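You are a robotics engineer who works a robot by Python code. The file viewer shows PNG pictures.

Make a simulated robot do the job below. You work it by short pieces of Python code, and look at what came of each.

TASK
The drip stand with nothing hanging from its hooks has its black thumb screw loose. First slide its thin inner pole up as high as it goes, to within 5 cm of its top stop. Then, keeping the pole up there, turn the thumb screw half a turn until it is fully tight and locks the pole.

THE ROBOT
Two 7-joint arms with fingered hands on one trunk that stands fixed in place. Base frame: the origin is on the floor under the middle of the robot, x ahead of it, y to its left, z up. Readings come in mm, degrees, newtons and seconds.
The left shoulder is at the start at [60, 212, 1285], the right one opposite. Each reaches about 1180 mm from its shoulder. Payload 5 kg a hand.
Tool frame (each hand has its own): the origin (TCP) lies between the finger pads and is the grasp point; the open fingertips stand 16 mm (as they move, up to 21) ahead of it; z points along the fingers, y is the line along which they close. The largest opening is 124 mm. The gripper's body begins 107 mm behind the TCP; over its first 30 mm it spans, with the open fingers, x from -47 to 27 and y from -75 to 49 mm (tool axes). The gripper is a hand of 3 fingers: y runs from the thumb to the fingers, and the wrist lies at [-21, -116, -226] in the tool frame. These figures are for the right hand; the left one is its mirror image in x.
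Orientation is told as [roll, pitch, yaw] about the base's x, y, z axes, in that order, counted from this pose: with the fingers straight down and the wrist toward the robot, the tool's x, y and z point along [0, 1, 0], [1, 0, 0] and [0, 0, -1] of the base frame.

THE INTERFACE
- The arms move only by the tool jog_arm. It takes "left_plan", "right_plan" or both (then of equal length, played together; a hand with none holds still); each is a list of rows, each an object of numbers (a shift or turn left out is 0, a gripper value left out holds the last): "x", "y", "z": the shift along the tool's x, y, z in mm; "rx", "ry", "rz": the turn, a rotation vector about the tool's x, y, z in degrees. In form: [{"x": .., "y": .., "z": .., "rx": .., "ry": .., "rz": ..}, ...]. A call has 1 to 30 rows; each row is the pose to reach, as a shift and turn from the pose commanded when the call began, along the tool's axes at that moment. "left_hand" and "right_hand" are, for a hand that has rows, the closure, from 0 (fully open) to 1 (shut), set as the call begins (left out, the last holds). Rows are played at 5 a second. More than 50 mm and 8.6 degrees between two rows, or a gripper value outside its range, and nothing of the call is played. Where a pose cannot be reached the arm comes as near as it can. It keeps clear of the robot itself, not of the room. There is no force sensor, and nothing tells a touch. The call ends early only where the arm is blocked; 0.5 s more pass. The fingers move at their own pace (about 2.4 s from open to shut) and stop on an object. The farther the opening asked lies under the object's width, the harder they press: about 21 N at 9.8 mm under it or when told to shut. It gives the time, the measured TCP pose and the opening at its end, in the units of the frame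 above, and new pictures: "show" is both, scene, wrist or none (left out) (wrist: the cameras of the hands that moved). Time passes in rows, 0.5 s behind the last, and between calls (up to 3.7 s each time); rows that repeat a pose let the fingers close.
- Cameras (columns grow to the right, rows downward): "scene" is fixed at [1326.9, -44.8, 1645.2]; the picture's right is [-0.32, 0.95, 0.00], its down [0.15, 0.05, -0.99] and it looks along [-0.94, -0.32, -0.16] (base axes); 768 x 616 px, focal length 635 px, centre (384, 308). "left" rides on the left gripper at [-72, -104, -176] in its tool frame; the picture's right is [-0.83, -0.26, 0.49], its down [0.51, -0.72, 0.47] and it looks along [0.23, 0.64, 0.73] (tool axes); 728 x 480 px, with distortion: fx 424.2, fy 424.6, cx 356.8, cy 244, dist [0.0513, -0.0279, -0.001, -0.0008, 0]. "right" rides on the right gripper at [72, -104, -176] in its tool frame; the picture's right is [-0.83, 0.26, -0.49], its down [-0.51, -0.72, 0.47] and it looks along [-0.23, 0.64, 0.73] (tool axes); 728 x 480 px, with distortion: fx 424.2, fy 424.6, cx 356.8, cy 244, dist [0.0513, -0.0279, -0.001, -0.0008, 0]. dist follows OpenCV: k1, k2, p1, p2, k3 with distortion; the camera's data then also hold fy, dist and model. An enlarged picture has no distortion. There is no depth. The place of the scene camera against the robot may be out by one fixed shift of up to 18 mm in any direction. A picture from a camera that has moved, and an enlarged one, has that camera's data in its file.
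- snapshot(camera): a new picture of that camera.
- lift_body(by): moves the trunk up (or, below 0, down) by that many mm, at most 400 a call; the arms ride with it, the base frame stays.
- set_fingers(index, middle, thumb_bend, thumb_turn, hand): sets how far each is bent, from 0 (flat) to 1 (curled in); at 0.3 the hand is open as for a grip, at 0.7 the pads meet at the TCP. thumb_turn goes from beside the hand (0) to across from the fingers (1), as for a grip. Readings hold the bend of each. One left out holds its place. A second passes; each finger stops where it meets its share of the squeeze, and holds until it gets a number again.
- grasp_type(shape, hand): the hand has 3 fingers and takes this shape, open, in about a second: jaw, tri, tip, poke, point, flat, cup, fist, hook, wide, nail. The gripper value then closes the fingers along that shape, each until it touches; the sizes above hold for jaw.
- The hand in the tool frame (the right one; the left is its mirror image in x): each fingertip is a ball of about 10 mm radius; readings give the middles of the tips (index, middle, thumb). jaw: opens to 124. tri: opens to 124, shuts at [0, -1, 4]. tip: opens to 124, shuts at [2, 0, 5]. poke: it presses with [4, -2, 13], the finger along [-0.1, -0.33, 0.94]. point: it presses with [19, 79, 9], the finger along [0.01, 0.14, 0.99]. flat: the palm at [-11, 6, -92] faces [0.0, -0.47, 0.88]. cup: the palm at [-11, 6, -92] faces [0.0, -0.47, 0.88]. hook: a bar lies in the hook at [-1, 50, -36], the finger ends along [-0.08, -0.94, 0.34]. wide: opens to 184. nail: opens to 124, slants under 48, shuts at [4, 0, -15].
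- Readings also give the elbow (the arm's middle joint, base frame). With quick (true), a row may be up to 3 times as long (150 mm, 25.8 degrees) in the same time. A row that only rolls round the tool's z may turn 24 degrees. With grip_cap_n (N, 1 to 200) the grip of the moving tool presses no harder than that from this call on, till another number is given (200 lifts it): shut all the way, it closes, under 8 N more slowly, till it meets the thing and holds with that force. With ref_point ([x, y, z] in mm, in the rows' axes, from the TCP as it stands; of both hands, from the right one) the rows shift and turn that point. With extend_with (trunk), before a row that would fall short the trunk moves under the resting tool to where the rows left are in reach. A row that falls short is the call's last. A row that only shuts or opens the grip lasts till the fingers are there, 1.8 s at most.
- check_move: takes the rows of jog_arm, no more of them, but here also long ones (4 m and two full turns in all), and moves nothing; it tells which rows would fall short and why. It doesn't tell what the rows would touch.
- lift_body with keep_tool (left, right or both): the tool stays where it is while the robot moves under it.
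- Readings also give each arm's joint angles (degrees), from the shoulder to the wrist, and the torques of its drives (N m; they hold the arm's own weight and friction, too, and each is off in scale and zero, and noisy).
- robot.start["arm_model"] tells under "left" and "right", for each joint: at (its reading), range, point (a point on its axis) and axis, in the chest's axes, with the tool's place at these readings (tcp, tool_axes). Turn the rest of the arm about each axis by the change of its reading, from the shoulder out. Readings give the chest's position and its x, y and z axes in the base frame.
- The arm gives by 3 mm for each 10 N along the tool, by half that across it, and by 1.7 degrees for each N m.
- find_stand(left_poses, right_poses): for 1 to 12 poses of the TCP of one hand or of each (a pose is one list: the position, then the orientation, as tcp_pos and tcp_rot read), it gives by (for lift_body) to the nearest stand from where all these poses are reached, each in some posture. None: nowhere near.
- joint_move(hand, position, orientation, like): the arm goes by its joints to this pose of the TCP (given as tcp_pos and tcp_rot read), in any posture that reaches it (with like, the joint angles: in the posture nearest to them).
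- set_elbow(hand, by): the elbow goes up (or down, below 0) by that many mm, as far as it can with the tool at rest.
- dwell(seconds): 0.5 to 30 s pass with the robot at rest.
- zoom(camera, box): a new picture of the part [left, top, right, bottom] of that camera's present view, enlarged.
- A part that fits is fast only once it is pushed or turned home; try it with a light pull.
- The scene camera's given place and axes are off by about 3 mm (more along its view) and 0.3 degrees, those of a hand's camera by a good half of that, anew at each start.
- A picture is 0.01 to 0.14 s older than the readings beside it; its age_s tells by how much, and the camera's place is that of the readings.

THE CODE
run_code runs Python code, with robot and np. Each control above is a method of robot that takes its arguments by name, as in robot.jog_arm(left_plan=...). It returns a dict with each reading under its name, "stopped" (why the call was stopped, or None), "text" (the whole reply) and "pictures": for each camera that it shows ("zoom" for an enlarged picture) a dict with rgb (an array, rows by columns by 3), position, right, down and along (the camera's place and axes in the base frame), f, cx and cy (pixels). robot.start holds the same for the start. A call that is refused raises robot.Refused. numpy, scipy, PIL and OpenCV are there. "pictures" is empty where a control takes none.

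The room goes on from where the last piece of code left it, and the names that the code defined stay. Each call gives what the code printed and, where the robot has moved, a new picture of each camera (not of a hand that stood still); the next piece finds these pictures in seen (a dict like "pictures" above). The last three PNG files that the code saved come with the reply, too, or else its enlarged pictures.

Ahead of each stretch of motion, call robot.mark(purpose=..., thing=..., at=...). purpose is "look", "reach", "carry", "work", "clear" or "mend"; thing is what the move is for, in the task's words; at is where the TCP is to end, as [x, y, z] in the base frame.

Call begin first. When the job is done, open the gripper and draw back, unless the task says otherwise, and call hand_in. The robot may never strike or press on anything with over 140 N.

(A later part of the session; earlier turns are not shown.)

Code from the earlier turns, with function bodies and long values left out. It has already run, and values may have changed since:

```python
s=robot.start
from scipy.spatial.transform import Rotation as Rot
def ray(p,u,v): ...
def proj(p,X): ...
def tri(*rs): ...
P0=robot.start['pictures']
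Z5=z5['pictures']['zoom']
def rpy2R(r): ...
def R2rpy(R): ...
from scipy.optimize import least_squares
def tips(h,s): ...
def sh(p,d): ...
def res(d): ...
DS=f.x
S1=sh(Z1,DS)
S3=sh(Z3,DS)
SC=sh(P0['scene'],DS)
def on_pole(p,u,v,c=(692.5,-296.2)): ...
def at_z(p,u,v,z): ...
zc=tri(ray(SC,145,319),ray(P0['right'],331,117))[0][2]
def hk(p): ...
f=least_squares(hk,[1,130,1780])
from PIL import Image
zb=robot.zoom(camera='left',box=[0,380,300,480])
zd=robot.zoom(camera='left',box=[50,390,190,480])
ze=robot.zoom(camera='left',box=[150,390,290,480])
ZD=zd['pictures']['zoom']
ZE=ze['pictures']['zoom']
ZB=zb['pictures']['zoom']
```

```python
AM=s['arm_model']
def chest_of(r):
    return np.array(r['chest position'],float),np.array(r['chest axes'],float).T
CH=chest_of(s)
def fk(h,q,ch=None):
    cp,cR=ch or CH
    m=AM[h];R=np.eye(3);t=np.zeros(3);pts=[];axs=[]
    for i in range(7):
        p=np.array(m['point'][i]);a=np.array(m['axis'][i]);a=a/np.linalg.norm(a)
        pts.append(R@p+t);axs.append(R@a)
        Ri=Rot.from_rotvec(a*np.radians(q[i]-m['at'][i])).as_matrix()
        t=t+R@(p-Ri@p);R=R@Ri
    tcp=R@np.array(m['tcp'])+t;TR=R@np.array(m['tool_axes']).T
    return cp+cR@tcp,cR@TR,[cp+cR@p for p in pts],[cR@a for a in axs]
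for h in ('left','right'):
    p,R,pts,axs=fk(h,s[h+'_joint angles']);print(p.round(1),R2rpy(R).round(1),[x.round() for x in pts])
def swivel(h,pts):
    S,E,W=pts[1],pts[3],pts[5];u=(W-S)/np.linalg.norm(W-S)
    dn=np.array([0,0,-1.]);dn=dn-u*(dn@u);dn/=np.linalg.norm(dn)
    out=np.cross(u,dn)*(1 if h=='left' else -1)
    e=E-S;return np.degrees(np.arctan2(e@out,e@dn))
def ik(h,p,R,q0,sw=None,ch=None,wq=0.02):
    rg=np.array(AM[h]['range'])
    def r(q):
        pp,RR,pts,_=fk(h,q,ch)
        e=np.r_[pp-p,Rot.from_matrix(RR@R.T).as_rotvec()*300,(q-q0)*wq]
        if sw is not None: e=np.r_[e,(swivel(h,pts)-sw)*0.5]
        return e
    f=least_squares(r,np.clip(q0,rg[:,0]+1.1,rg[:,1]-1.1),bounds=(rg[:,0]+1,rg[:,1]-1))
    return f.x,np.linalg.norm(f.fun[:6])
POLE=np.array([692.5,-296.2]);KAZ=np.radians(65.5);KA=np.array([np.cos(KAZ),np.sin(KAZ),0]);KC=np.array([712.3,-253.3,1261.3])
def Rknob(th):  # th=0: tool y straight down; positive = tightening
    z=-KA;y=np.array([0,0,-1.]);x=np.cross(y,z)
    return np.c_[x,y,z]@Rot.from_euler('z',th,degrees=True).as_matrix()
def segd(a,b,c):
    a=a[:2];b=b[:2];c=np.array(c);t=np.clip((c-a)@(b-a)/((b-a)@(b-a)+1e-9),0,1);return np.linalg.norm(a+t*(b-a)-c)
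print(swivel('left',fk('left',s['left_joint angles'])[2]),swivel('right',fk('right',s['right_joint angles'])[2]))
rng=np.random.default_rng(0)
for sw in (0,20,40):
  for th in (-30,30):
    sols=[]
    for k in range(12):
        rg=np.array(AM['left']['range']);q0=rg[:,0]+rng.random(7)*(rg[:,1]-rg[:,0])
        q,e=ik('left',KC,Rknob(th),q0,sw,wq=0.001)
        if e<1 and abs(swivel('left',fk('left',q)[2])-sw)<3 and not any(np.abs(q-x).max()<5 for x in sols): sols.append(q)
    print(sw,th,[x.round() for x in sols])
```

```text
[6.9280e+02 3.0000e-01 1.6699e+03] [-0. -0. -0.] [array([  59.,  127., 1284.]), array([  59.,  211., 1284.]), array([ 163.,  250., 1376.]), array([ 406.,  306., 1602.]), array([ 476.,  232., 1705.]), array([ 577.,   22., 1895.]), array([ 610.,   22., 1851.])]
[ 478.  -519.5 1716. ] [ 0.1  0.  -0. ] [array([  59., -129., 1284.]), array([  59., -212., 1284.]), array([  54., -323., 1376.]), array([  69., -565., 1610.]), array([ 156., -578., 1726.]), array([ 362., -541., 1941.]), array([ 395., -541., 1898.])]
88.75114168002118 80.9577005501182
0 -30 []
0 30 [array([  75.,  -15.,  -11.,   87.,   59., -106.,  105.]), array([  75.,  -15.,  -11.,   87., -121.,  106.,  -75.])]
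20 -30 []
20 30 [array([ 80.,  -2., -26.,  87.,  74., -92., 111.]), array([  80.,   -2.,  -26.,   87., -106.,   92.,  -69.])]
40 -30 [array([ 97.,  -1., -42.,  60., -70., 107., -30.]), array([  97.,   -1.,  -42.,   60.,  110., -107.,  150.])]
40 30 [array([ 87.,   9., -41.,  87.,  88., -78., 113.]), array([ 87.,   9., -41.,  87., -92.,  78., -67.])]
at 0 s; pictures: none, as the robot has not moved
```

```python
for sw in (0,20,40,60,80):
    print('sw',sw)
    q=np.array([87,9,-41,87,-92,78,-67.])
    out=[]
    for seq in ([30,0,-30,-60],[30,60,90,120,150,180,210,240]):
        q=np.array([87,9,-41,87,-92,78,-67.])
        for th in seq:
            q,e=ik('left',KC,Rknob(th),q,sw,wq=0.002)
            pts=fk('left',q)[2]
            out.append((th,q.round().tolist(),round(e,1),round(swivel('left',pts)),pts[3].round().tolist(),round(segd(pts[3],pts[5],(748,281))),round(segd(pts[3],pts[5],(697,170)))))
    for o in sorted(out)[:]: print('  ',o)
```

```text
sw 0
   (-60, [99.0, -4.0, -43.0, 47.0, -55.0, 114.0, -9.0], np.float64(8.4), 41, [527.0, 149.0, 1198.0], 231, 111)
   (-30, [93.0, -6.0, -29.0, 60.0, -82.0, 114.0, -28.0], np.float64(2.5), 26, [515.0, 142.0, 1151.0], 242, 121)
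   (0, [84.0, -12.0, -16.0, 75.0, -107.0, 114.0, -50.0], np.float64(0.6), 8, [483.0, 104.0, 1087.0], 273, 151)
   (30, [75.0, -15.0, -11.0, 87.0, -121.0, 106.0, -75.0], np.float64(0.0), 0, [446.0, 81.0, 1031.0], 286, 164)
   (30, [75.0, -15.0, -11.0, 87.0, -121.0, 106.0, -75.0], np.float64(0.0), 0, [446.0, 81.0, 1031.0], 286, 164)
   (60, [68.0, -13.0, -13.0, 94.0, -122.0, 88.0, -100.0], np.float64(0.0), 0, [413.0, 94.0, 982.0], 282, 161)
   (90, [63.0, -12.0, -14.0, 95.0, -113.0, 69.0, -130.0], np.float64(0.0), 0, [384.0, 104.0, 948.0], 282, 161)
   (120, [61.0, -12.0, -14.0, 89.0, -92.0, 58.0, -170.0], np.float64(0.0), 0, [375.0, 106.0, 939.0], 284, 163)
   (150, [64.0, 2.0, -30.0, 100.0, -91.0, 36.0, -171.0], np.float64(123.5), 21, [399.0, 211.0, 946.0], 278, 160)
   (180, [94.0, 10.0, -73.0, 63.0, -163.0, -68.0, -104.0], np.float64(3.3), 69, [513.0, 258.0, 1138.0], 183, 69)
   (210, [101.0, 2.0, -80.0, 47.0, -163.0, -92.0, -126.0], np.float64(3.7), 77, [530.0, 196.0, 1191.0], 203, 84)
   (240, [109.0, -5.0, -91.0, 32.0, -163.0, -112.0, -152.0], np.float64(4.8), 90, [532.0, 137.0, 1250.0], 236, 115)
sw 20
   (-60, [100.0, -4.0, -46.0, 46.0, -53.0, 114.0, -10.0], np.float64(5.3), 44, [529.0, 150.0, 1206.0], 230, 109)
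   (-30, [93.0, -6.0, -30.0, 60.0, -81.0, 114.0, -28.0], np.float64(0.6), 26, [516.0, 143.0, 1154.0], 241, 120)
   (0, [86.0, -5.0, -25.0, 75.0, -98.0, 107.0, -49.0], np.float64(0.0), 20, [498.0, 151.0, 1100.0], 246, 126)
   (30, [80.0, -2.0, -26.0, 87.0, -106.0, 92.0, -69.0], np.float64(0.0), 20, [476.0, 176.0, 1049.0], 246, 127)
   (30, [80.0, -2.0, -26.0, 87.0, -106.0, 92.0, -69.0], np.float64(0.0), 20, [476.0, 176.0, 1049.0], 246, 127)
   (60, [73.0, 0.0, -26.0, 94.0, -110.0, 74.0, -93.0], np.float64(0.0), 20, [446.0, 196.0, 1001.0], 251, 132)
   (90, [68.0, 1.0, -28.0, 95.0, -103.0, 55.0, -125.0], np.float64(0.0), 20, [419.0, 205.0, 967.0], 255, 135)
   (120, [66.0, 0.0, -28.0, 89.0, -79.0, 45.0, -171.0], np.float64(0.8), 19, [407.0, 194.0, 954.0], 258, 137)
   (150, [65.0, 4.0, -32.0, 100.0, -90.0, 35.0, -171.0], np.float64(123.5), 23, [403.0, 222.0, 950.0], 275, 158)
   (180, [94.0, 10.0, -74.0, 63.0, -163.0, -68.0, -104.0], np.float64(2.4), 69, [514.0, 258.0, 1139.0], 183, 69)
   (210, [101.0, 2.0, -80.0, 47.0, -163.0, -92.0, -126.0], np.float64(2.7), 77, [530.0, 196.0, 1192.0], 203, 84)
   (240, [109.0, -4.0, -92.0, 32.0, -163.0, -111.0, -152.0], np.float64(3.7), 90, [532.0, 138.0, 1251.0], 235, 114)
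sw 40
   (-60, [102.0, -4.0, -49.0, 44.0, -51.0, 114.0, -12.0], np.float64(1.7), 47, [530.0, 151.0, 1217.0], 228, 108)
   (-30, [97.0, -1.0, -42.0, 60.0, -70.0, 107.0, -30.0], np.float64(0.0), 40, [527.0, 181.0, 1180.0], 215, 96)
   (0, [93.0, 4.0, -41.0, 75.0, -82.0, 94.0, -49.0], np.float64(0.0), 40, [517.0, 224.0, 1143.0], 202, 87)
   (30, [87.0, 9.0, -41.0, 87.0, -92.0, 78.0, -67.0], np.float64(0.0), 40, [499.0, 260.0, 1099.0], 203, 92)
   (30, [87.0, 9.0, -41.0, 87.0, -92.0, 78.0, -67.0], np.float64(0.0), 40, [499.0, 260.0, 1099.0], 203, 92)
   (60, [81.0, 12.0, -42.0, 94.0, -98.0, 59.0, -89.0], np.float64(0.0), 40, [474.0, 285.0, 1055.0], 211, 102)
   (90, [76.0, 13.0, -43.0, 95.0, -91.0, 40.0, -122.0], np.float64(0.0), 40, [452.0, 294.0, 1021.0], 218, 107)
   (120, [68.0, 5.0, -33.0, 90.0, -74.0, 39.0, -171.0], np.float64(5.1), 26, [420.0, 229.0, 968.0], 245, 126)
   (150, [66.0, 5.0, -33.0, 101.0, -89.0, 33.0, -171.0], np.float64(123.5), 25, [407.0, 232.0, 955.0], 272, 156)
   (180, [94.0, 10.0, -74.0, 63.0, -163.0, -68.0, -104.0], np.float64(1.4), 70, [514.0, 259.0, 1140.0], 183, 68)
   (210, [101.0, 3.0, -80.0, 47.0, -163.0, -92.0, -126.0], np.float64(1.8), 77, [530.0, 197.0, 1192.0], 202, 84)
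   (240, [109.0, -4.0, -92.0, 32.0, -163.0, -111.0, -153.0], np.float64(2.7), 90, [532.0, 139.0, 1252.0], 234, 113)
sw 60
   (-60, [106.0, -2.0, -61.0, 44.0, -40.0, 111.0, -16.0], np.float64(0.0), 60, [535.0, 167.0, 1244.0], 217, 97)
   (-30, [105.0, 5.0, -60.0, 60.0, -54.0, 98.0, -35.0], np.float64(0.0), 60, [536.0, 224.0, 1232.0], 187, 71)
   (0, [102.0, 12.0, -59.0, 75.0, -66.0, 82.0, -52.0], np.float64(0.0), 60, [528.0, 279.0, 1209.0], 172, 62)
   (30, [97.0, 17.0, -58.0, 87.0, -78.0, 64.0, -69.0], np.float64(0.0), 60, [513.0, 323.0, 1176.0], 173, 70)
   (30, [97.0, 17.0, -58.0, 87.0, -78.0, 64.0, -69.0], np.float64(0.0), 60, [513.0, 323.0, 1176.0], 173, 70)
   (60, [92.0, 21.0, -59.0, 94.0, -85.0, 44.0, -89.0], np.float64(0.0), 60, [494.0, 352.0, 1137.0], 182, 82)
   (90, [87.0, 22.0, -61.0, 95.0, -75.0, 24.0, -125.0], np.float64(0.0), 60, [479.0, 359.0, 1104.0], 188, 87)
   (120, [70.0, 7.0, -37.0, 90.0, -71.0, 36.0, -171.0], np.float64(8.9), 31, [428.0, 252.0, 981.0], 236, 119)
   (150, [67.0, 6.0, -35.0, 101.0, -89.0, 31.0, -171.0], np.float64(123.6), 27, [411.0, 242.0, 960.0], 268, 154)
   (180, [94.0, 10.0, -74.0, 63.0, -163.0, -69.0, -104.0], np.float64(0.5), 70, [514.0, 259.0, 1141.0], 182, 68)
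   (210, [101.0, 3.0, -81.0, 47.0, -163.0, -93.0, -126.0], np.float64(0.8), 77, [530.0, 197.0, 1193.0], 202, 84)
   (240, [109.0, -4.0, -92.0, 32.0, -163.0, -111.0, -153.0], np.float64(1.6), 91, [533.0, 140.0, 1253.0], 234, 113)
sw 80
   (-60, [113.0, 1.0, -79.0, 44.0, -24.0, 107.0, -23.0], np.float64(0.0), 80, [538.0, 183.0, 1288.0], 206, 87)
   (-30, [114.0, 9.0, -78.0, 60.0, -37.0, 91.0, -43.0], np.float64(0.0), 80, [537.0, 249.0, 1296.0], 174, 60)
   (0, [113.0, 16.0, -78.0, 75.0, -49.0, 72.0, -59.0], np.float64(0.0), 80, [529.0, 310.0, 1290.0], 159, 52)
   (30, [110.0, 22.0, -78.0, 87.0, -60.0, 51.0, -75.0], np.float64(0.0), 80, [515.0, 359.0, 1270.0], 161, 61)
   (30, [110.0, 22.0, -78.0, 87.0, -60.0, 51.0, -75.0], np.float64(0.0), 80, [515.0, 359.0, 1270.0], 161, 61)
   (60, [106.0, 26.0, -79.0, 94.0, -67.0, 29.0, -95.0], np.float64(0.0), 80, [503.0, 387.0, 1239.0], 169, 72)
   (90, [102.0, 26.0, -81.0, 95.0, -35.0, 12.0, -153.0], np.float64(0.0), 80, [497.0, 392.0, 1206.0], 172, 75)
   (120, [72.0, 10.0, -40.0, 91.0, -68.0, 33.0, -171.0], np.float64(12.2), 35, [435.0, 268.0, 992.0], 229, 115)
   (150, [68.0, 8.0, -36.0, 101.0, -88.0, 29.0, -171.0], np.float64(123.8), 30, [415.0, 252.0, 966.0], 265, 153)
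   (180, [99.0, 11.0, -84.0, 63.0, -153.0, -71.0, -109.0], np.float64(0.0), 80, [523.0, 266.0, 1176.0], 175, 61)
   (210, [102.0, 3.0, -83.0, 47.0, -161.0, -93.0, -127.0], np.float64(0.0), 80, [531.0, 198.0, 1200.0], 201, 82)
   (240, [109.0, -4.0, -92.0, 33.0, -163.0, -111.0, -153.0], np.float64(0.6), 91, [533.0, 141.0, 1253.0], 233, 112)
at 0 s; pictures: none, as the robot has not moved
```

```python
def table(q00,th0,sw,ths,ch=None,Rf=None):
    Rf=Rf or Rknob
    out=[]
    for seq in ([t for t in ths if t<=th0][::-1],[t for t in ths if t>th0]):
        q=np.array(q00,float)
        for th in seq:
            q,e=ik('left',KC,Rf(th),q,sw,ch=ch,wq=0.002)
            pts=fk('left',q,ch)[2]
            out.append((th,q.round().astype(int).tolist(),float(round(e,1)),round(swivel('left',pts)),pts[3].round().astype(int).tolist(),round(segd(pts[3],pts[5],(748,281))),round(segd(pts[3],pts[5],(697,170)))))
    for o in sorted(out): print('  ',o)
for sw in (0,20,40):
    print('sw',sw);table([80,-2,-26,87,74,-92,111],30,sw,list(range(-30,271,30)))
```

```text
sw 0
   (-30, [93, -6, -29, 60, 98, -114, 152], 2.5, 26, [515, 142, 1151], 242, 121)
   (0, [84, -12, -16, 75, 73, -114, 130], 0.6, 8, [483, 104, 1087], 273, 151)
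   (30, [75, -15, -11, 87, 59, -106, 105], 0.0, 0, [446, 81, 1031], 286, 164)
   (60, [68, -13, -13, 94, 58, -88, 80], 0.0, 0, [413, 94, 982], 282, 161)
   (90, [63, -12, -14, 95, 67, -69, 50], 0.0, 0, [384, 104, 948], 282, 160)
   (120, [61, -12, -14, 89, 88, -58, 10], 0.0, 0, [375, 106, 939], 284, 163)
   (150, [64, -13, -14, 77, 112, -63, -33], 0.0, 0, [392, 97, 958], 289, 167)
   (180, [72, -15, -13, 63, 126, -80, -68], 0.0, 0, [428, 82, 1006], 294, 172)
   (210, [82, -17, -10, 47, 128, -102, -98], 0.0, 0, [467, 65, 1078], 297, 176)
   (240, [91, -14, -23, 37, 134, -114, -130], 6.2, 16, [501, 85, 1146], 279, 156)
   (270, [98, -6, -45, 41, 141, -114, -163], 15.9, 41, [523, 134, 1189], 242, 120)
sw 20
   (-30, [93, -6, -30, 60, 99, -114, 152], 0.6, 26, [516, 143, 1154], 241, 120)
   (0, [86, -5, -25, 75, 83, -107, 131], 0.0, 20, [498, 151, 1100], 246, 126)
   (30, [80, -2, -26, 87, 74, -92, 111], 0.0, 20, [476, 176, 1049], 246, 127)
   (60, [73, 0, -26, 94, 70, -74, 87], 0.0, 20, [446, 196, 1001], 251, 132)
   (90, [68, 1, -28, 95, 77, -55, 55], 0.0, 20, [419, 205, 967], 255, 135)
   (120, [66, 1, -29, 89, 103, -44, 8], 0.0, 20, [409, 201, 956], 256, 135)
   (150, [69, -2, -30, 77, 132, -52, -42], 0.0, 20, [423, 180, 974], 255, 134)
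   (180, [75, -5, -29, 63, 145, -73, -76], 0.0, 20, [454, 148, 1019], 258, 137)
   (210, [84, -10, -28, 47, 145, -96, -104], 0.0, 20, [485, 113, 1087], 267, 145)
   (240, [94, -12, -29, 34, 140, -114, -133], 1.9, 24, [507, 93, 1160], 272, 150)
   (270, [100, -6, -50, 39, 145, -114, -165], 12.7, 47, [526, 137, 1201], 239, 117)
sw 40
   (-30, [97, -1, -42, 60, 110, -107, 150], 0.0, 40, [527, 181, 1180], 215, 96)
   (0, [93, 4, -41, 75, 98, -94, 131], 0.0, 40, [517, 224, 1143], 202, 87)
   (30, [87, 9, -41, 87, 88, -78, 113], 0.0, 40, [499, 260, 1099], 203, 92)
   (60, [81, 12, -42, 94, 82, -59, 91], 0.0, 40, [474, 285, 1055], 211, 102)
   (90, [76, 13, -43, 95, 89, -40, 58], 0.0, 40, [452, 294, 1021], 218, 107)
   (120, [74, 12, -45, 89, 124, -30, -1], 0.0, 40, [444, 283, 1007], 219, 105)
   (150, [76, 8, -46, 77, 157, -44, -56], 0.0, 40, [456, 251, 1018], 218, 101)
   (180, [81, 2, -45, 63, 163, -69, -85], 0.1, 38, [477, 200, 1050], 226, 106)
   (210, [89, -4, -46, 47, 163, -93, -111], 0.0, 40, [503, 153, 1112], 238, 117)
   (240, [97, -9, -44, 33, 154, -112, -137], 0.0, 40, [517, 111, 1179], 258, 136)
   (270, [103, -5, -57, 37, 151, -114, -168], 9.2, 54, [529, 140, 1218], 235, 114)
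at 0 s; pictures: none, as the robot has not moved
```

```python
from scipy.spatial.transform import Slerp
def Rpole(az):
    a=np.radians(az);z=np.array([np.cos(a),np.sin(a),0]);x=np.array([0,0,1.]);return np.c_[x,np.cross(z,x),z]
def rows_from(p0,R0_,poses):
    rows=[]
    for p,R in poses:
        d=R0_.T@(p-p0);rv=Rot.from_matrix(R0_.T@R).as_rotvec(degrees=True)
        rows.append(dict(x=float(d[0]),y=float(d[1]),z=float(d[2]),rx=float(rv[0]),ry=float(rv[1]),rz=float(rv[2])))
    return rows
def ease(n,a=0.25):
    t=(np.arange(n)+0.5)/n;v=np.minimum(1,np.minimum(t,1-t)/a+0.15);c=np.cumsum(v);return c/c[-1]
def bez(P,t):
    P=[np.array(p,float) for p in P]
    while len(P)>1: P=[a*(1-t)+b*t for a,b in zip(P[:-1],P[1:])]
    return P[0]
CMD={h:(np.array(s[h+'_tcp_pos'],float),rpy2R(s[h+'_tcp_rot'])) for h in ('left','right')}
RP=Rpole(30);G=np.r_[POLE,1380.];PRE=G-RP[:,2]*70
p0,Rs=CMD['right']
sl=Slerp([0,1],Rot.from_matrix([Rs,RP]))
pathR=[(bez([p0,p0+[10,20,-150],PRE-RP[:,2]*110+[0,0,20],PRE],t),sl(t).as_matrix()) for t in ease(18)]
q=np.array(s['right_joint angles'])
for p,R in pathR+[(G+[0,0,dz],RP) for dz in range(0,601,100)]:
    q,e=ik('right',p,R,q,wq=0.05);pts=fk('right',q)[2]
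    print(p.round(),q.round().astype(int),round(e,1),round(swivel('right',pts)),pts[3].round(),pts[5].round())
rows=rows_from(p0,Rs,pathR+[(G,RP),(G+[0,0,500],RP)])
print(robot.check_move(right_plan=rows)['text'])
zf=robot.zoom(camera='scene',box=[300,380,420,520])
zg=robot.zoom(camera='scene',box=[300,240,420,380])
```

```text
[ 479. -517. 1709.] [ 27 129  39  72 121 -98  10] 0.0 80 [  65. -572. 1602.] [ 360. -542. 1932.]
[ 480. -515. 1694.] [ 28 126  39  76 120 -96  14] 0.0 78 [  58. -586. 1585.] [ 354. -546. 1913.]
[ 483. -510. 1672.] [ 31 122  38  81 119 -93  20] 0.0 75 [  49. -605. 1559.] [ 347. -551. 1883.]
[ 486. -502. 1644.] [ 34 117  37  88 117 -89  28] 0.0 71 [  42. -629. 1522.] [ 338. -554. 1843.]
[ 491. -492. 1613.] [ 37 111  35  95 113 -86  37] 0.0 66 [  39. -651. 1477.] [ 329. -554. 1798.]
[ 498. -480. 1583.] [ 41 105  34 102 108 -83  46] 0.0 61 [  45. -670. 1429.] [ 322. -550. 1753.]
[ 505. -467. 1554.] [ 43  98  34 109 102 -82  56] 0.0 56 [  58. -683. 1375.] [ 316. -542. 1707.]
[ 514. -453. 1526.] [ 44  91  35 115  96 -81  64] 0.0 50 [  77. -691. 1321.] [ 312. -531. 1661.]
[ 523. -438. 1500.] [ 43  84  36 121  89 -81  73] 0.0 46 [  96. -691. 1269.] [ 311. -517. 1615.]
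[ 534. -423. 1475.] [ 42  78  36 127  81 -80  81] 0.0 44 [ 111. -685. 1222.] [ 311. -499. 1571.]
[ 546. -407. 1452.] [ 40  73  36 132  74 -78  89] 0.0 43 [ 122. -677. 1182.] [ 315. -479. 1529.]
[ 559. -391. 1432.] [ 39  69  33 136  65 -76  97] 0.0 44 [ 130. -667. 1148.] [ 320. -457. 1489.]
[ 574. -376. 1415.] [ 39  66  29 140  56 -75 106] 0.0 44 [ 139. -656. 1119.] [ 329. -433. 1452.]
[ 589. -362. 1400.] [ 40  62  23 142  46 -74 114] 0.0 45 [ 154. -641. 1092.] [ 340. -408. 1419.]
[ 605. -349. 1390.] [ 43  58  16 143  36 -74 120] 4.6 45 [ 175. -624. 1067.] [ 357. -387. 1394.]
[ 618. -340. 1384.] [ 45  55  11 143  29 -75 125] 8.2 44 [ 195. -607. 1047.] [ 371. -370. 1378.]
[ 627. -334. 1381.] [ 47  52   8 143  24 -76 127] 8.5 43 [ 209. -592. 1033.] [ 381. -357. 1367.]
[ 632. -331. 1380.] [ 48  51   6 143  21 -76 129] 8.0 42 [ 217. -584. 1026.] [ 385. -349. 1361.]
[ 692. -296. 1380.] [ 57  44  -6 138  13 -78 128] 0.0 40 [ 281. -544. 1018.] [ 439. -309. 1359.]
[ 692. -296. 1480.] [ 74  43  -9 134  20 -87 124] 0.0 37 [ 353. -538. 1089.] [ 439. -309. 1459.]
[ 692. -296. 1580.] [ 89  41 -12 127  24 -94 121] 0.0 33 [ 409. -520. 1171.] [ 439. -309. 1559.]
[ 692. -296. 1680.] [104  38 -15 117  26 -98 117] 0.0 29 [ 445. -496. 1257.] [ 439. -309. 1659.]
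[ 692. -296. 1780.] [117  34 -18 105  27 -99 113] 0.0 26 [ 461. -468. 1346.] [ 439. -309. 1759.]
[ 692. -296. 1880.] [129  29 -21  91  26 -98 108] 0.0 23 [ 457. -435. 1434.] [ 439. -309. 1859.]
[ 692. -296. 1980.] [141  24 -24  74  25 -95 103] 0.0 20 [ 432. -396. 1524.] [ 439. -309. 1959.]
right hand would fall short: row 16, 17 (row 16: joint 4 at its end (1 is at the shoulder); short by 8.0 mm and 3.0 degrees; another posture of the arm reaches the last pose; with extend_with the robot looks for a place from which the rows are in reach)
right fingertips at the last pose, as now bent (base frame): [[731.0, -356.0, 1889.0], [733.0, -356.0, 1864.0], [658.0, -233.0, 1880.0]]
at 0 s; pictures: scene, 016_zoom.png, 017_zoom.png
```

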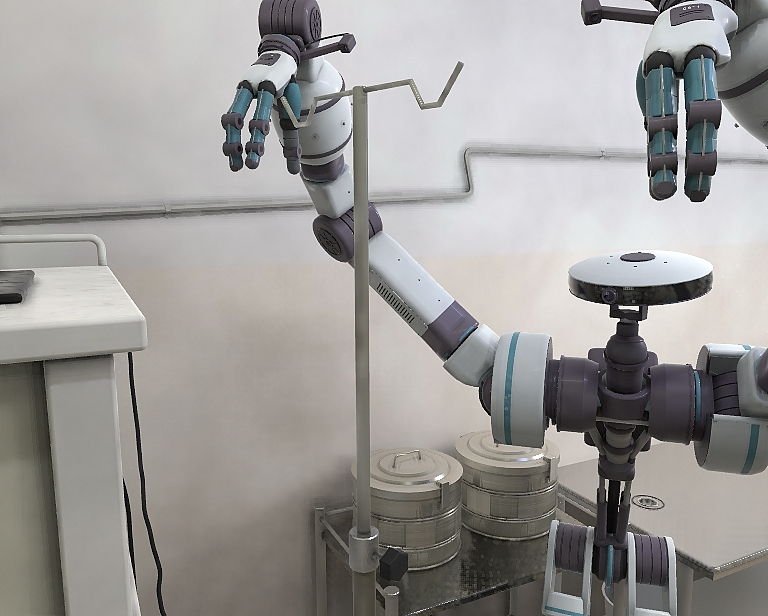

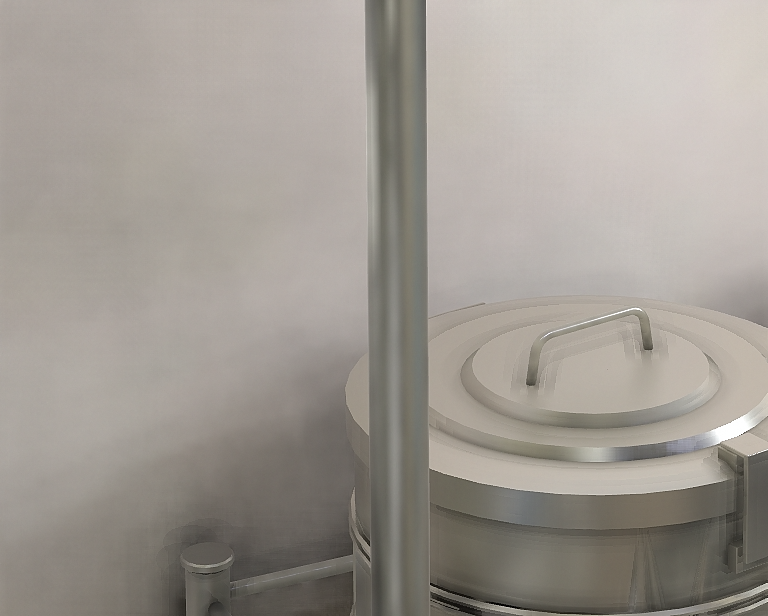

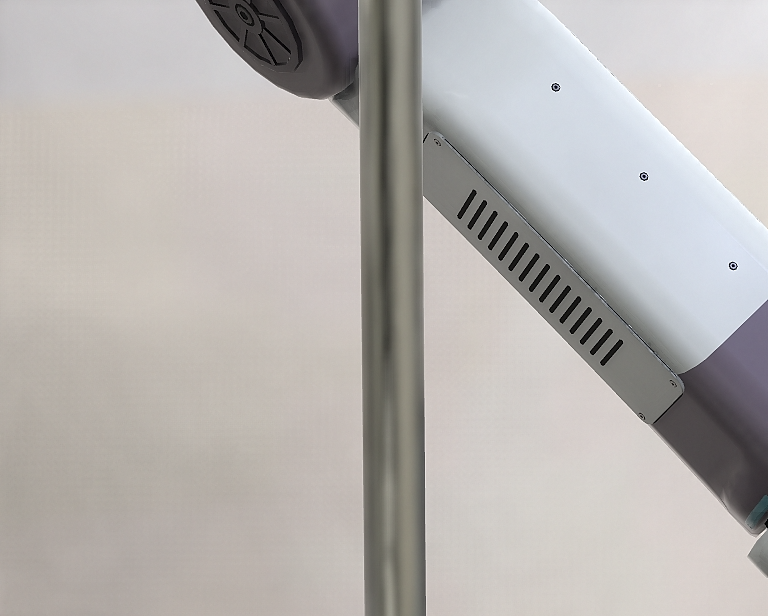

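```python
RP=Rpole(45);G=np.r_[POLE,1420.];PRE=G-RP[:,2]*60
sl=Slerp([0,1],Rot.from_matrix([Rs,RP]))
pathR=[(bez([p0,p0+[15,15,-130],PRE-RP[:,2]*80+[0,0,20],PRE],t),sl(t).as_matrix()) for t in ease(19)]
q=np.array(s['right_joint angles'])
cartd=lambda X:(X[0]-840)*-0.709+(X[1]+463)*0.705
for p,R in pathR+[(G+[0,0,dz],RP) for dz in range(0,601,100)]:
    q,e=ik('right',p,R,q,wq=0.05);pts=fk('right',q)[2]
    f1=p+R@[0,91,10];cam=p+R@[72,-104,-176]
    print(p.round(),q.round().astype(int),round(e,1),pts[3].round(),'cart',round(cartd(pts[3])),round(cartd(f1)),'pole',round(np.linalg.norm(f1[:2]-POLE)),round(np.linalg.norm(cam[:2]-POLE)))
rows=rows_from(p0,Rs,pathR+[(G,RP),(G+[0,0,500],RP)])
print(robot.check_move(right_plan=rows)['text'])
print(max(np.degrees(Rot.from_matrix(a[1].T@b[1]).magnitude()) for a,b in zip(pathR[:-1],pathR[1:])))
```

```text
[ 479. -518. 1710.] [ 27 129  40  72 121 -98   9] 0.0 [  67. -570. 1604.] cart 472 152 pole 253 353
[ 481. -516. 1699.] [ 28 127  39  74 121 -97  12] 0.0 [  62. -582. 1591.] cart 468 151 pole 252 355
[ 485. -512. 1681.] [ 29 124  39  78 121 -94  17] 0.0 [  56. -597. 1571.] cart 461 150 pole 249 357
[ 490. -506. 1659.] [ 31 120  38  83 120 -91  23] 0.0 [  51. -616. 1543.] cart 451 148 pole 244 358
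[ 498. -498. 1634.] [ 33 115  37  88 119 -87  30] 0.0 [  48. -636. 1509.] cart 440 146 pole 236 358
[ 508. -488. 1609.] [ 35 111  36  94 116 -83  37] 0.0 [  48. -653. 1474.] cart 427 144 pole 226 356
[ 518. -477. 1584.] [ 37 106  35  99 113 -80  45] 0.0 [  52. -668. 1436.] cart 414 142 pole 216 352
[ 530. -464. 1561.] [ 38 101  34 104 109 -77  52] 0.0 [  60. -679. 1396.] cart 401 141 pole 204 347
[ 542. -451. 1538.] [ 39  95  34 109 104 -74  59] 0.0 [  70. -687. 1355.] cart 388 139 pole 192 340
[ 555. -437. 1517.] [ 39  90  33 113  99 -71  67] 0.0 [  82. -691. 1315.] cart 377 138 pole 179 333
[ 569. -423. 1497.] [ 38  86  33 118  93 -68  74] 0.0 [  92. -691. 1277.] cart 369 136 pole 166 324
[ 582. -408. 1479.] [ 37  82  32 122  87 -64  82] 0.0 [ 100. -689. 1245.] cart 365 135 pole 153 314
[ 596. -394. 1462.] [ 36  79  31 125  80 -61  90] 0.0 [ 106. -685. 1217.] cart 364 134 pole 141 304
[ 610. -380. 1448.] [ 35  76  28 128  72 -57  99] 0.0 [ 111. -681. 1195.] cart 363 133 pole 130 293
[ 623. -366. 1437.] [ 37  74  24 131  64 -54 109] 0.0 [ 120. -675. 1174.] cart 361 133 pole 120 282
[ 634. -355. 1428.] [ 39  70  18 133  55 -54 117] 0.0 [ 134. -667. 1151.] cart 357 132 pole 113 272
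[ 642. -347. 1424.] [ 42  67  15 134  49 -54 122] 0.0 [ 149. -657. 1129.] cart 353 132 pole 108 265
[ 647. -341. 1421.] [ 44  65  12 135  44 -55 125] 0.0 [ 161. -649. 1113.] cart 350 131 pole 105 260
[ 650. -339. 1420.] [ 44  63  11 135  42 -56 127] 0.0 [ 168. -643. 1104.] cart 349 131 pole 104 258
[ 692. -296. 1420.] [ 58  56  -3 132  35 -61 126] 0.0 [ 242. -610. 1087.] cart 320 131 pole 92 204
[ 692. -296. 1520.] [ 77  55  -9 127  43 -70 124] 0.0 [ 305. -601. 1147.] cart 282 131 pole 92 204
[ 692. -296. 1620.] [ 94  51 -14 119  47 -78 120] 0.0 [ 362. -578. 1215.] cart 258 131 pole 92 204
[ 692. -296. 1720.] [109  46 -18 109  48 -84 116] 0.0 [ 403. -547. 1294.] cart 251 131 pole 92 204
[ 692. -296. 1820.] [122  40 -22  97  48 -87 111] 0.0 [ 424. -510. 1378.] cart 262 131 pole 92 204
[ 692. -296. 1920.] [135  34 -25  81  47 -88 105] 0.0 [ 422. -468. 1467.] cart 293 131 pole 92 204
[ 692. -296. 2020.] [148  27 -28  61  45 -85  98] 0.0 [ 394. -415. 1561.] cart 349 131 pole 92 204
every row is in reach
right fingertips at the last pose, as now bent (base frame): [[745.0, -344.0, 1929.0], [747.0, -344.0, 1904.0], [643.0, -244.0, 1920.0]]
6.327382399000056
at 0 s; pictures: scene
```

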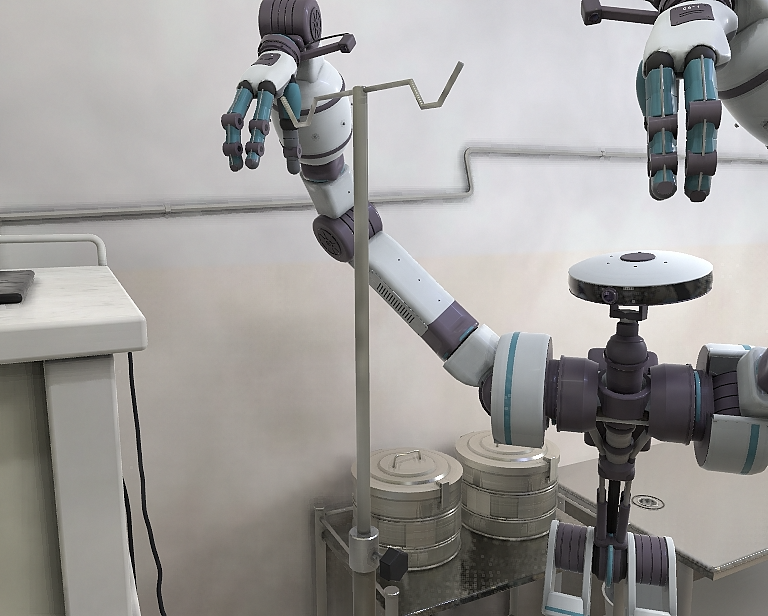

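```python
LOG=[]
def move(h,poses,grip=None,**kw):
    p0,R0_=CMD[h]
    a={h+'_plan':rows_from(p0,R0_,poses)}
    if grip is not None: a[h+'_hand']=grip
    r=robot.jog_arm(**a,**kw)
    if r['stopped']: 
        print('STOPPED',r['stopped']);CMD[h]=(np.array(r[h+'_tcp_pos'],float),rpy2R(r[h+'_tcp_rot']))
    else: CMD[h]=(np.array(poses[-1][0],float),poses[-1][1])
    LOG.append(r);return r
robot.mark(purpose='reach',thing='thin inner pole of the empty drip stand',at=G.round().tolist())
r=move('right',pathR,grip=0.35)
print(r['text']);print(PRE,R2rpy(RP))
```

```text
clock: 4.2
left_tcp_pos: [694.0, 0.4, 1671.1]
left_tcp_rot: [0.1, 0.1, 0.0]
left_opening: 123.7
left_shape: jaw
left_bend: [0.3, 0.3, 0.3, 0.97]
left_fingertips: [[-8.7, 70.9, 4.5], [16.4, 70.7, 5.1], [-0.1, -72.5, 1.5]]
left_joint angles: [154.3, 15.5, -73.4, 62.7, -94.6, 107.7, -132.9]
left_joint torques: [49.59, 1.33, 13.16, -4.68, -0.82, -1.43, -0.16]
left_elbow: [405.2, 307.3, 1602.6]
right_tcp_pos: [648.8, -338.1, 1421.4]
right_tcp_rot: [90.2, 0.1, -44.9]
right_opening: 82.2
right_shape: jaw
right_bend: [0.43, 0.44, 0.44, 0.99]
right_fingertips: [[8.2, 49.6, 5.0], [-15.4, 49.8, 5.1], [0.1, -50.8, 4.2]]
right_joint angles: [43.6, 65.7, 10.9, 135.0, 41.9, -54.2, 129.2]
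right_joint torques: [18.88, 28.27, 14.82, 2.48, -1.3, 1.59, 0.2]
right_elbow: [159.9, -650.1, 1114.7]
right joints allow a turn about the tool's z of: [80.0, -360.0]
trunk travel left (down, up): [-475.0, 88.0]
chest position: [41.0, -0.7, 1291.7]
chest axes: [[0.9205, -0.0001, -0.3908], [0.0001, 1.0, -0.0001], [0.3908, 0.0, 0.9205]]
[ 650.07359313 -338.62640687 1420.        ] [ 90.   0. -45.]
at 4 s; pictures: scene, right
```

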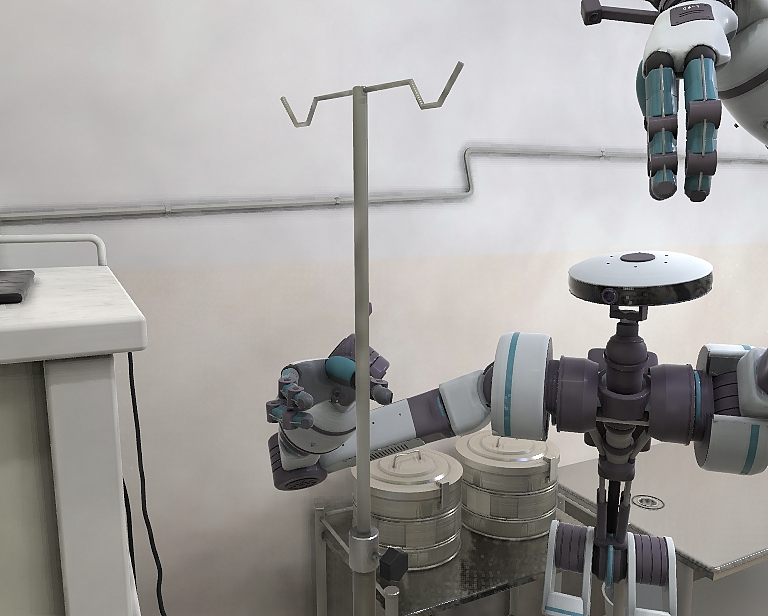

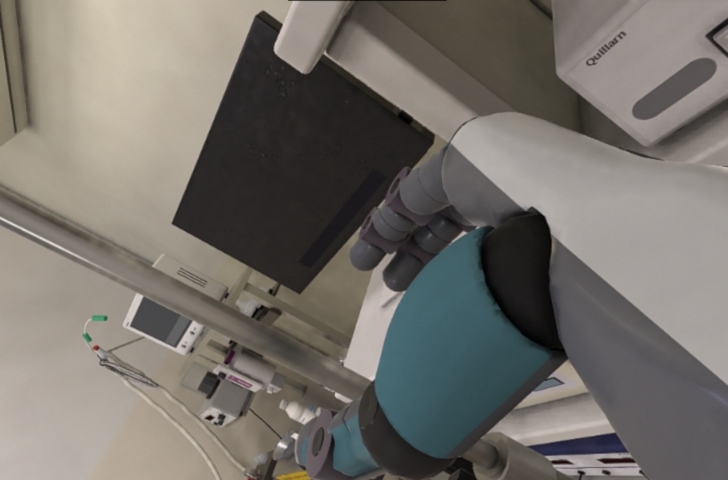

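```python
from PIL import ImageDraw
def overlay(p,pts,name,scale=1,lines=()):
    im=Image.fromarray(p['rgb']);im=im.resize((im.width*scale,im.height*scale),Image.LANCZOS);d=ImageDraw.Draw(im)
    for X in pts:
        u,v=(proj(p,X)+0.5)*scale;d.ellipse([u-2,v-2,u+2,v+2],fill=(255,0,0))
    for L in lines:
        d.line([tuple((proj(p,X)+0.5)*scale) for X in L],fill=(0,255,0))
    im.save(name)
W=seen['right'];v=np.r_[POLE,0]-W['position'];n=np.array([-v[1],v[0],0]);n/=np.linalg.norm(n)
overlay(W,[np.r_[POLE,z]+n*sg*8 for z in range(1280,1640,20) for sg in(-1,1)]+tips('right',r),'o1.png',2)
zz=robot.zoom(camera='scene',box=[250,300,410,470])['pictures']['zoom']
overlay(sh(zz,DS),tips('right',r)+[np.r_[POLE,z] for z in range(1380,1540,20)],'o2.png')
```

```text
at 4 s; pictures: o1.png, o2.png
```

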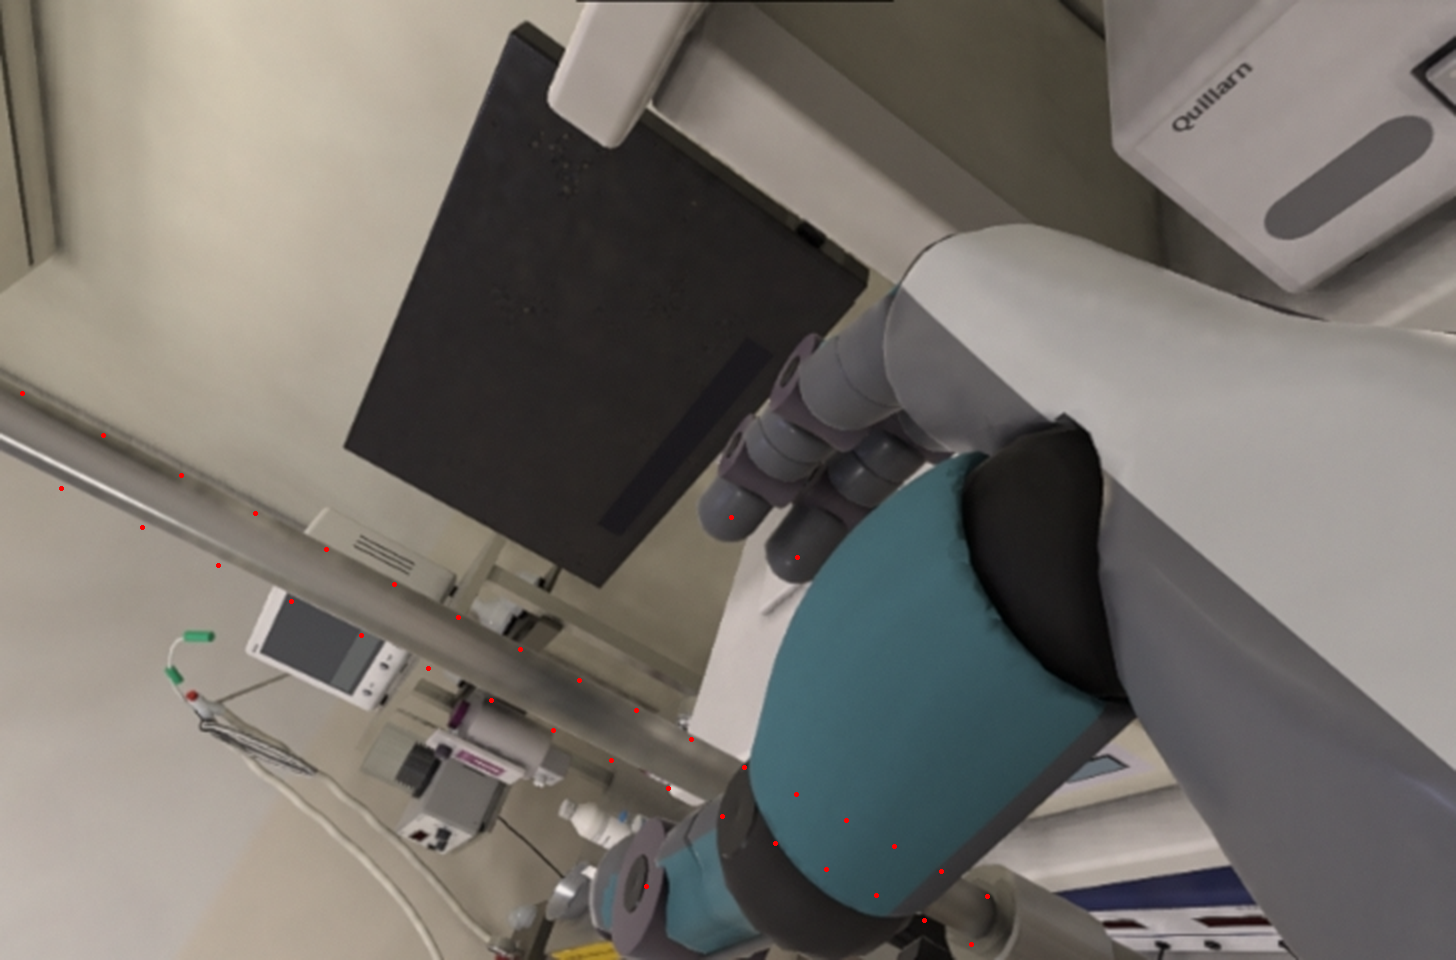

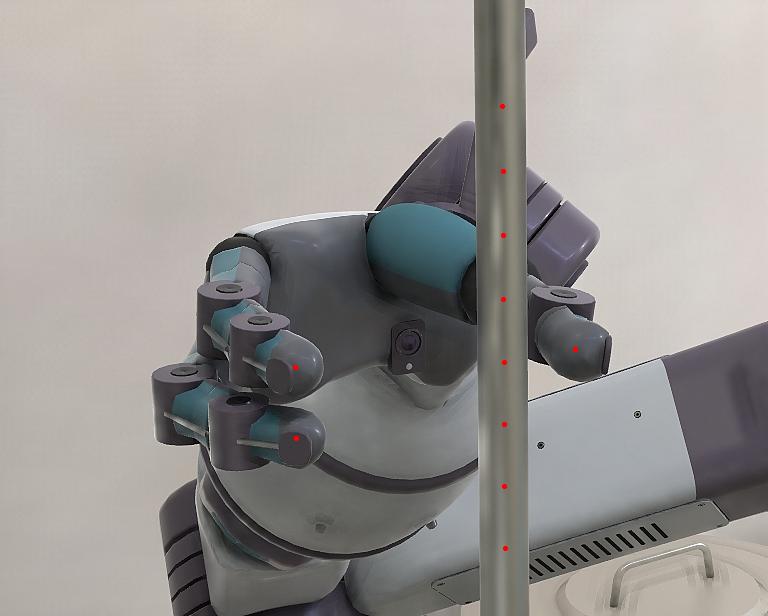

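```python
POLE=np.array([692.0,-297.3])
G=np.r_[POLE,1420.]-RP[:,2]*1.0
robot.mark(purpose='reach',thing='thin inner pole of the empty drip stand',at=G.round().tolist())
r=move('right',[(PRE+(G-PRE)*t,RP) for t in (0.3,0.65,0.9,1.0)],grip=0.55)
print(r['right_tcp_pos'],r['right_opening'],r['right_joint torques'])
r=move('right',[(G,RP)],grip=1.0,grip_cap_n=13)
print(r['text'])
zz=robot.zoom(camera='scene',box=[300,340,420,460])
zc0=robot.zoom(camera='scene',box=[320,500,440,616])['pictures']['zoom']
zw=robot.zoom(camera='right',box=[220,200,460,420])
```

```text
[690.8, -298.6, 1420.4] 55.9 [23.34, 21.58, 14.07, 3.59, -1.25, 1.5, 0.2]
clock: 8.0
left_tcp_pos: [694.3, 0.2, 1670.9]
left_tcp_rot: [0.1, 0.1, 0.0]
left_opening: 123.7
left_shape: jaw
left_bend: [0.3, 0.3, 0.3, 0.97]
left_fingertips: [[-8.7, 70.9, 4.5], [16.4, 70.7, 5.1], [-0.1, -72.5, 1.5]]
left_joint angles: [154.3, 15.5, -73.4, 62.7, -94.6, 107.7, -132.9]
left_joint torques: [50.1, -0.21, 14.95, -4.24, -0.62, -1.35, -0.12]
left_elbow: [405.2, 307.3, 1602.6]
right_tcp_pos: [691.5, -298.2, 1420.4]
right_tcp_rot: [90.0, 0.0, -44.9]
right_opening: 9.5
right_shape: jaw
right_bend: [0.67, 0.67, 0.67, 1.0]
right_fingertips: [[7.9, 14.1, 5.4], [-16.7, 15.0, 4.8], [0.5, -14.9, 3.3]]
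right_joint angles: [58.4, 60.7, -5.2, 132.3, 35.4, -58.2, 130.5]
right_joint torques: [22.73, 21.11, 14.02, 4.06, -0.96, 1.73, 0.11]
right_elbow: [224.8, -629.4, 1111.6]
right joints allow a turn about the tool's z of: [80.0, -360.0]
trunk travel left (down, up): [-475.0, 88.0]
chest position: [41.3, -0.8, 1291.7]
chest axes: [[0.9204, 0.0, -0.391], [0.0, 1.0, 0.0], [0.391, 0.0, 0.9204]]
at 8 s; pictures: scene, right, 026_zoom.png, 027_zoom.png, 028_zoom.png
```

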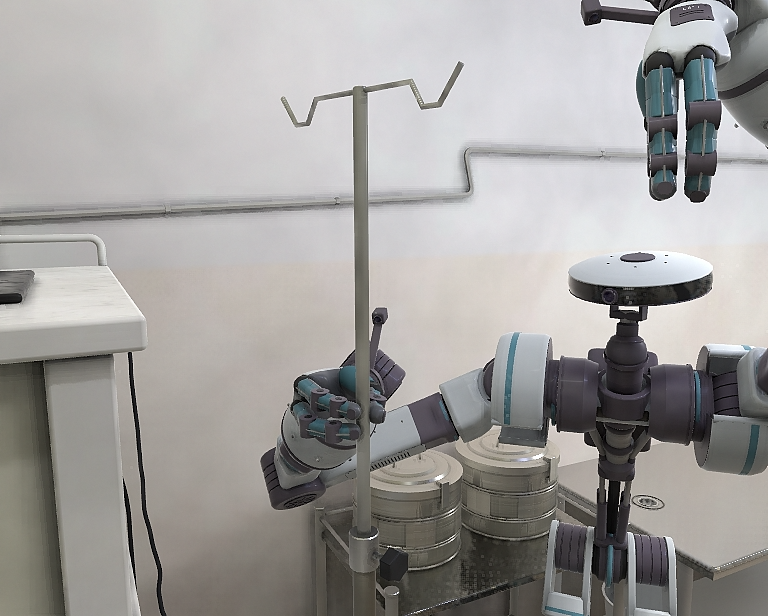

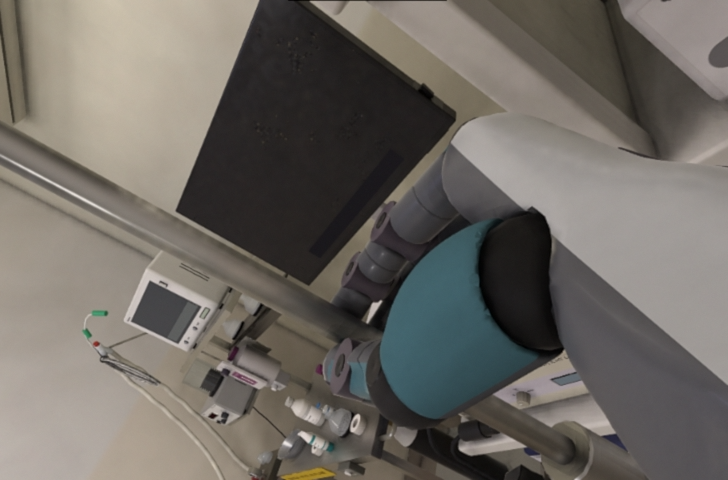

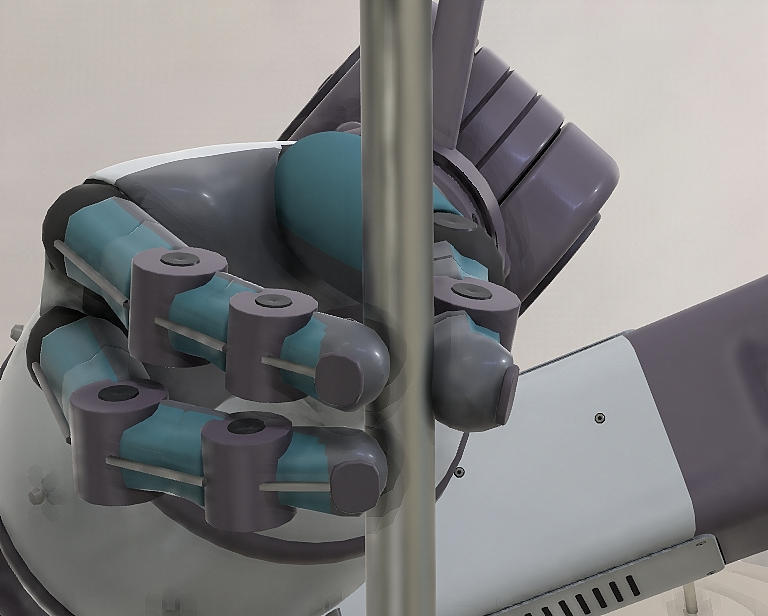

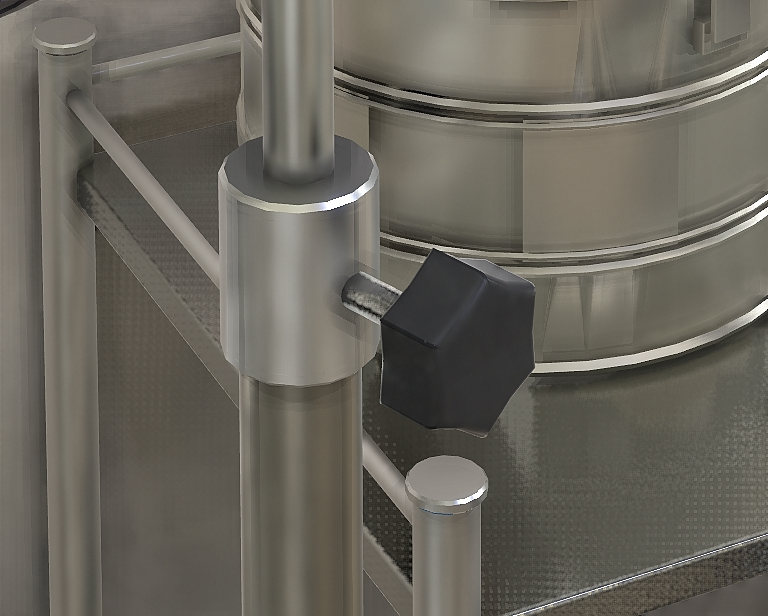

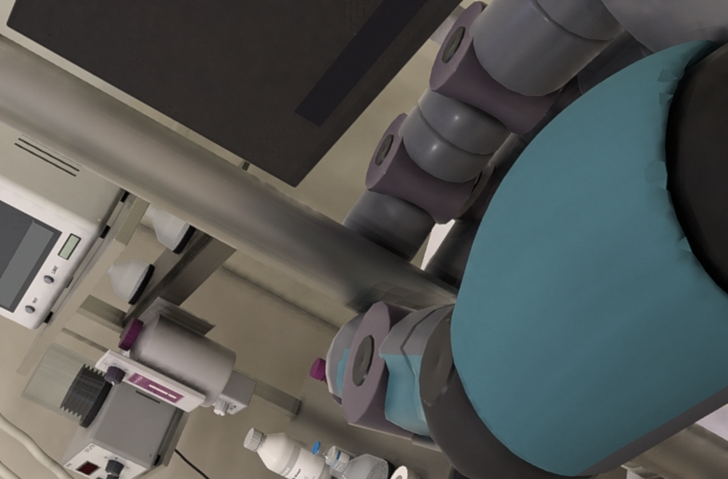

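```python
zw2=robot.zoom(camera='right',box=[490,390,640,480])['pictures']['zoom']
circ=lambda c,rad,z:[np.array([c[0]+rad*np.cos(a),c[1]+rad*np.sin(a),z]) for a in np.linspace(0,2*np.pi,37)]
overlay(zw2,[np.r_[POLE,1281.6]],'o1.png',1,[circ(POLE,8,1281.6),circ(POLE,18,1281.6)])
W=zw['pictures']['zoom'];v=np.r_[POLE,0]-W['position'];n=np.array([-v[1],v[0],0]);n/=np.linalg.norm(n)
overlay(W,[np.r_[POLE,z]+n*sg*8 for z in range(1400,1540,10) for sg in(-1,1)]+tips('right',r),'o2.png',1)
overlay(sh(zc0,DS),[np.r_[POLE,1281.6]],'o3.png',1,[circ(POLE,8,1281.6),circ(POLE,18,1281.6)])
```

```text
at 8 s; pictures: o1.png, o2.png, o3.png
```

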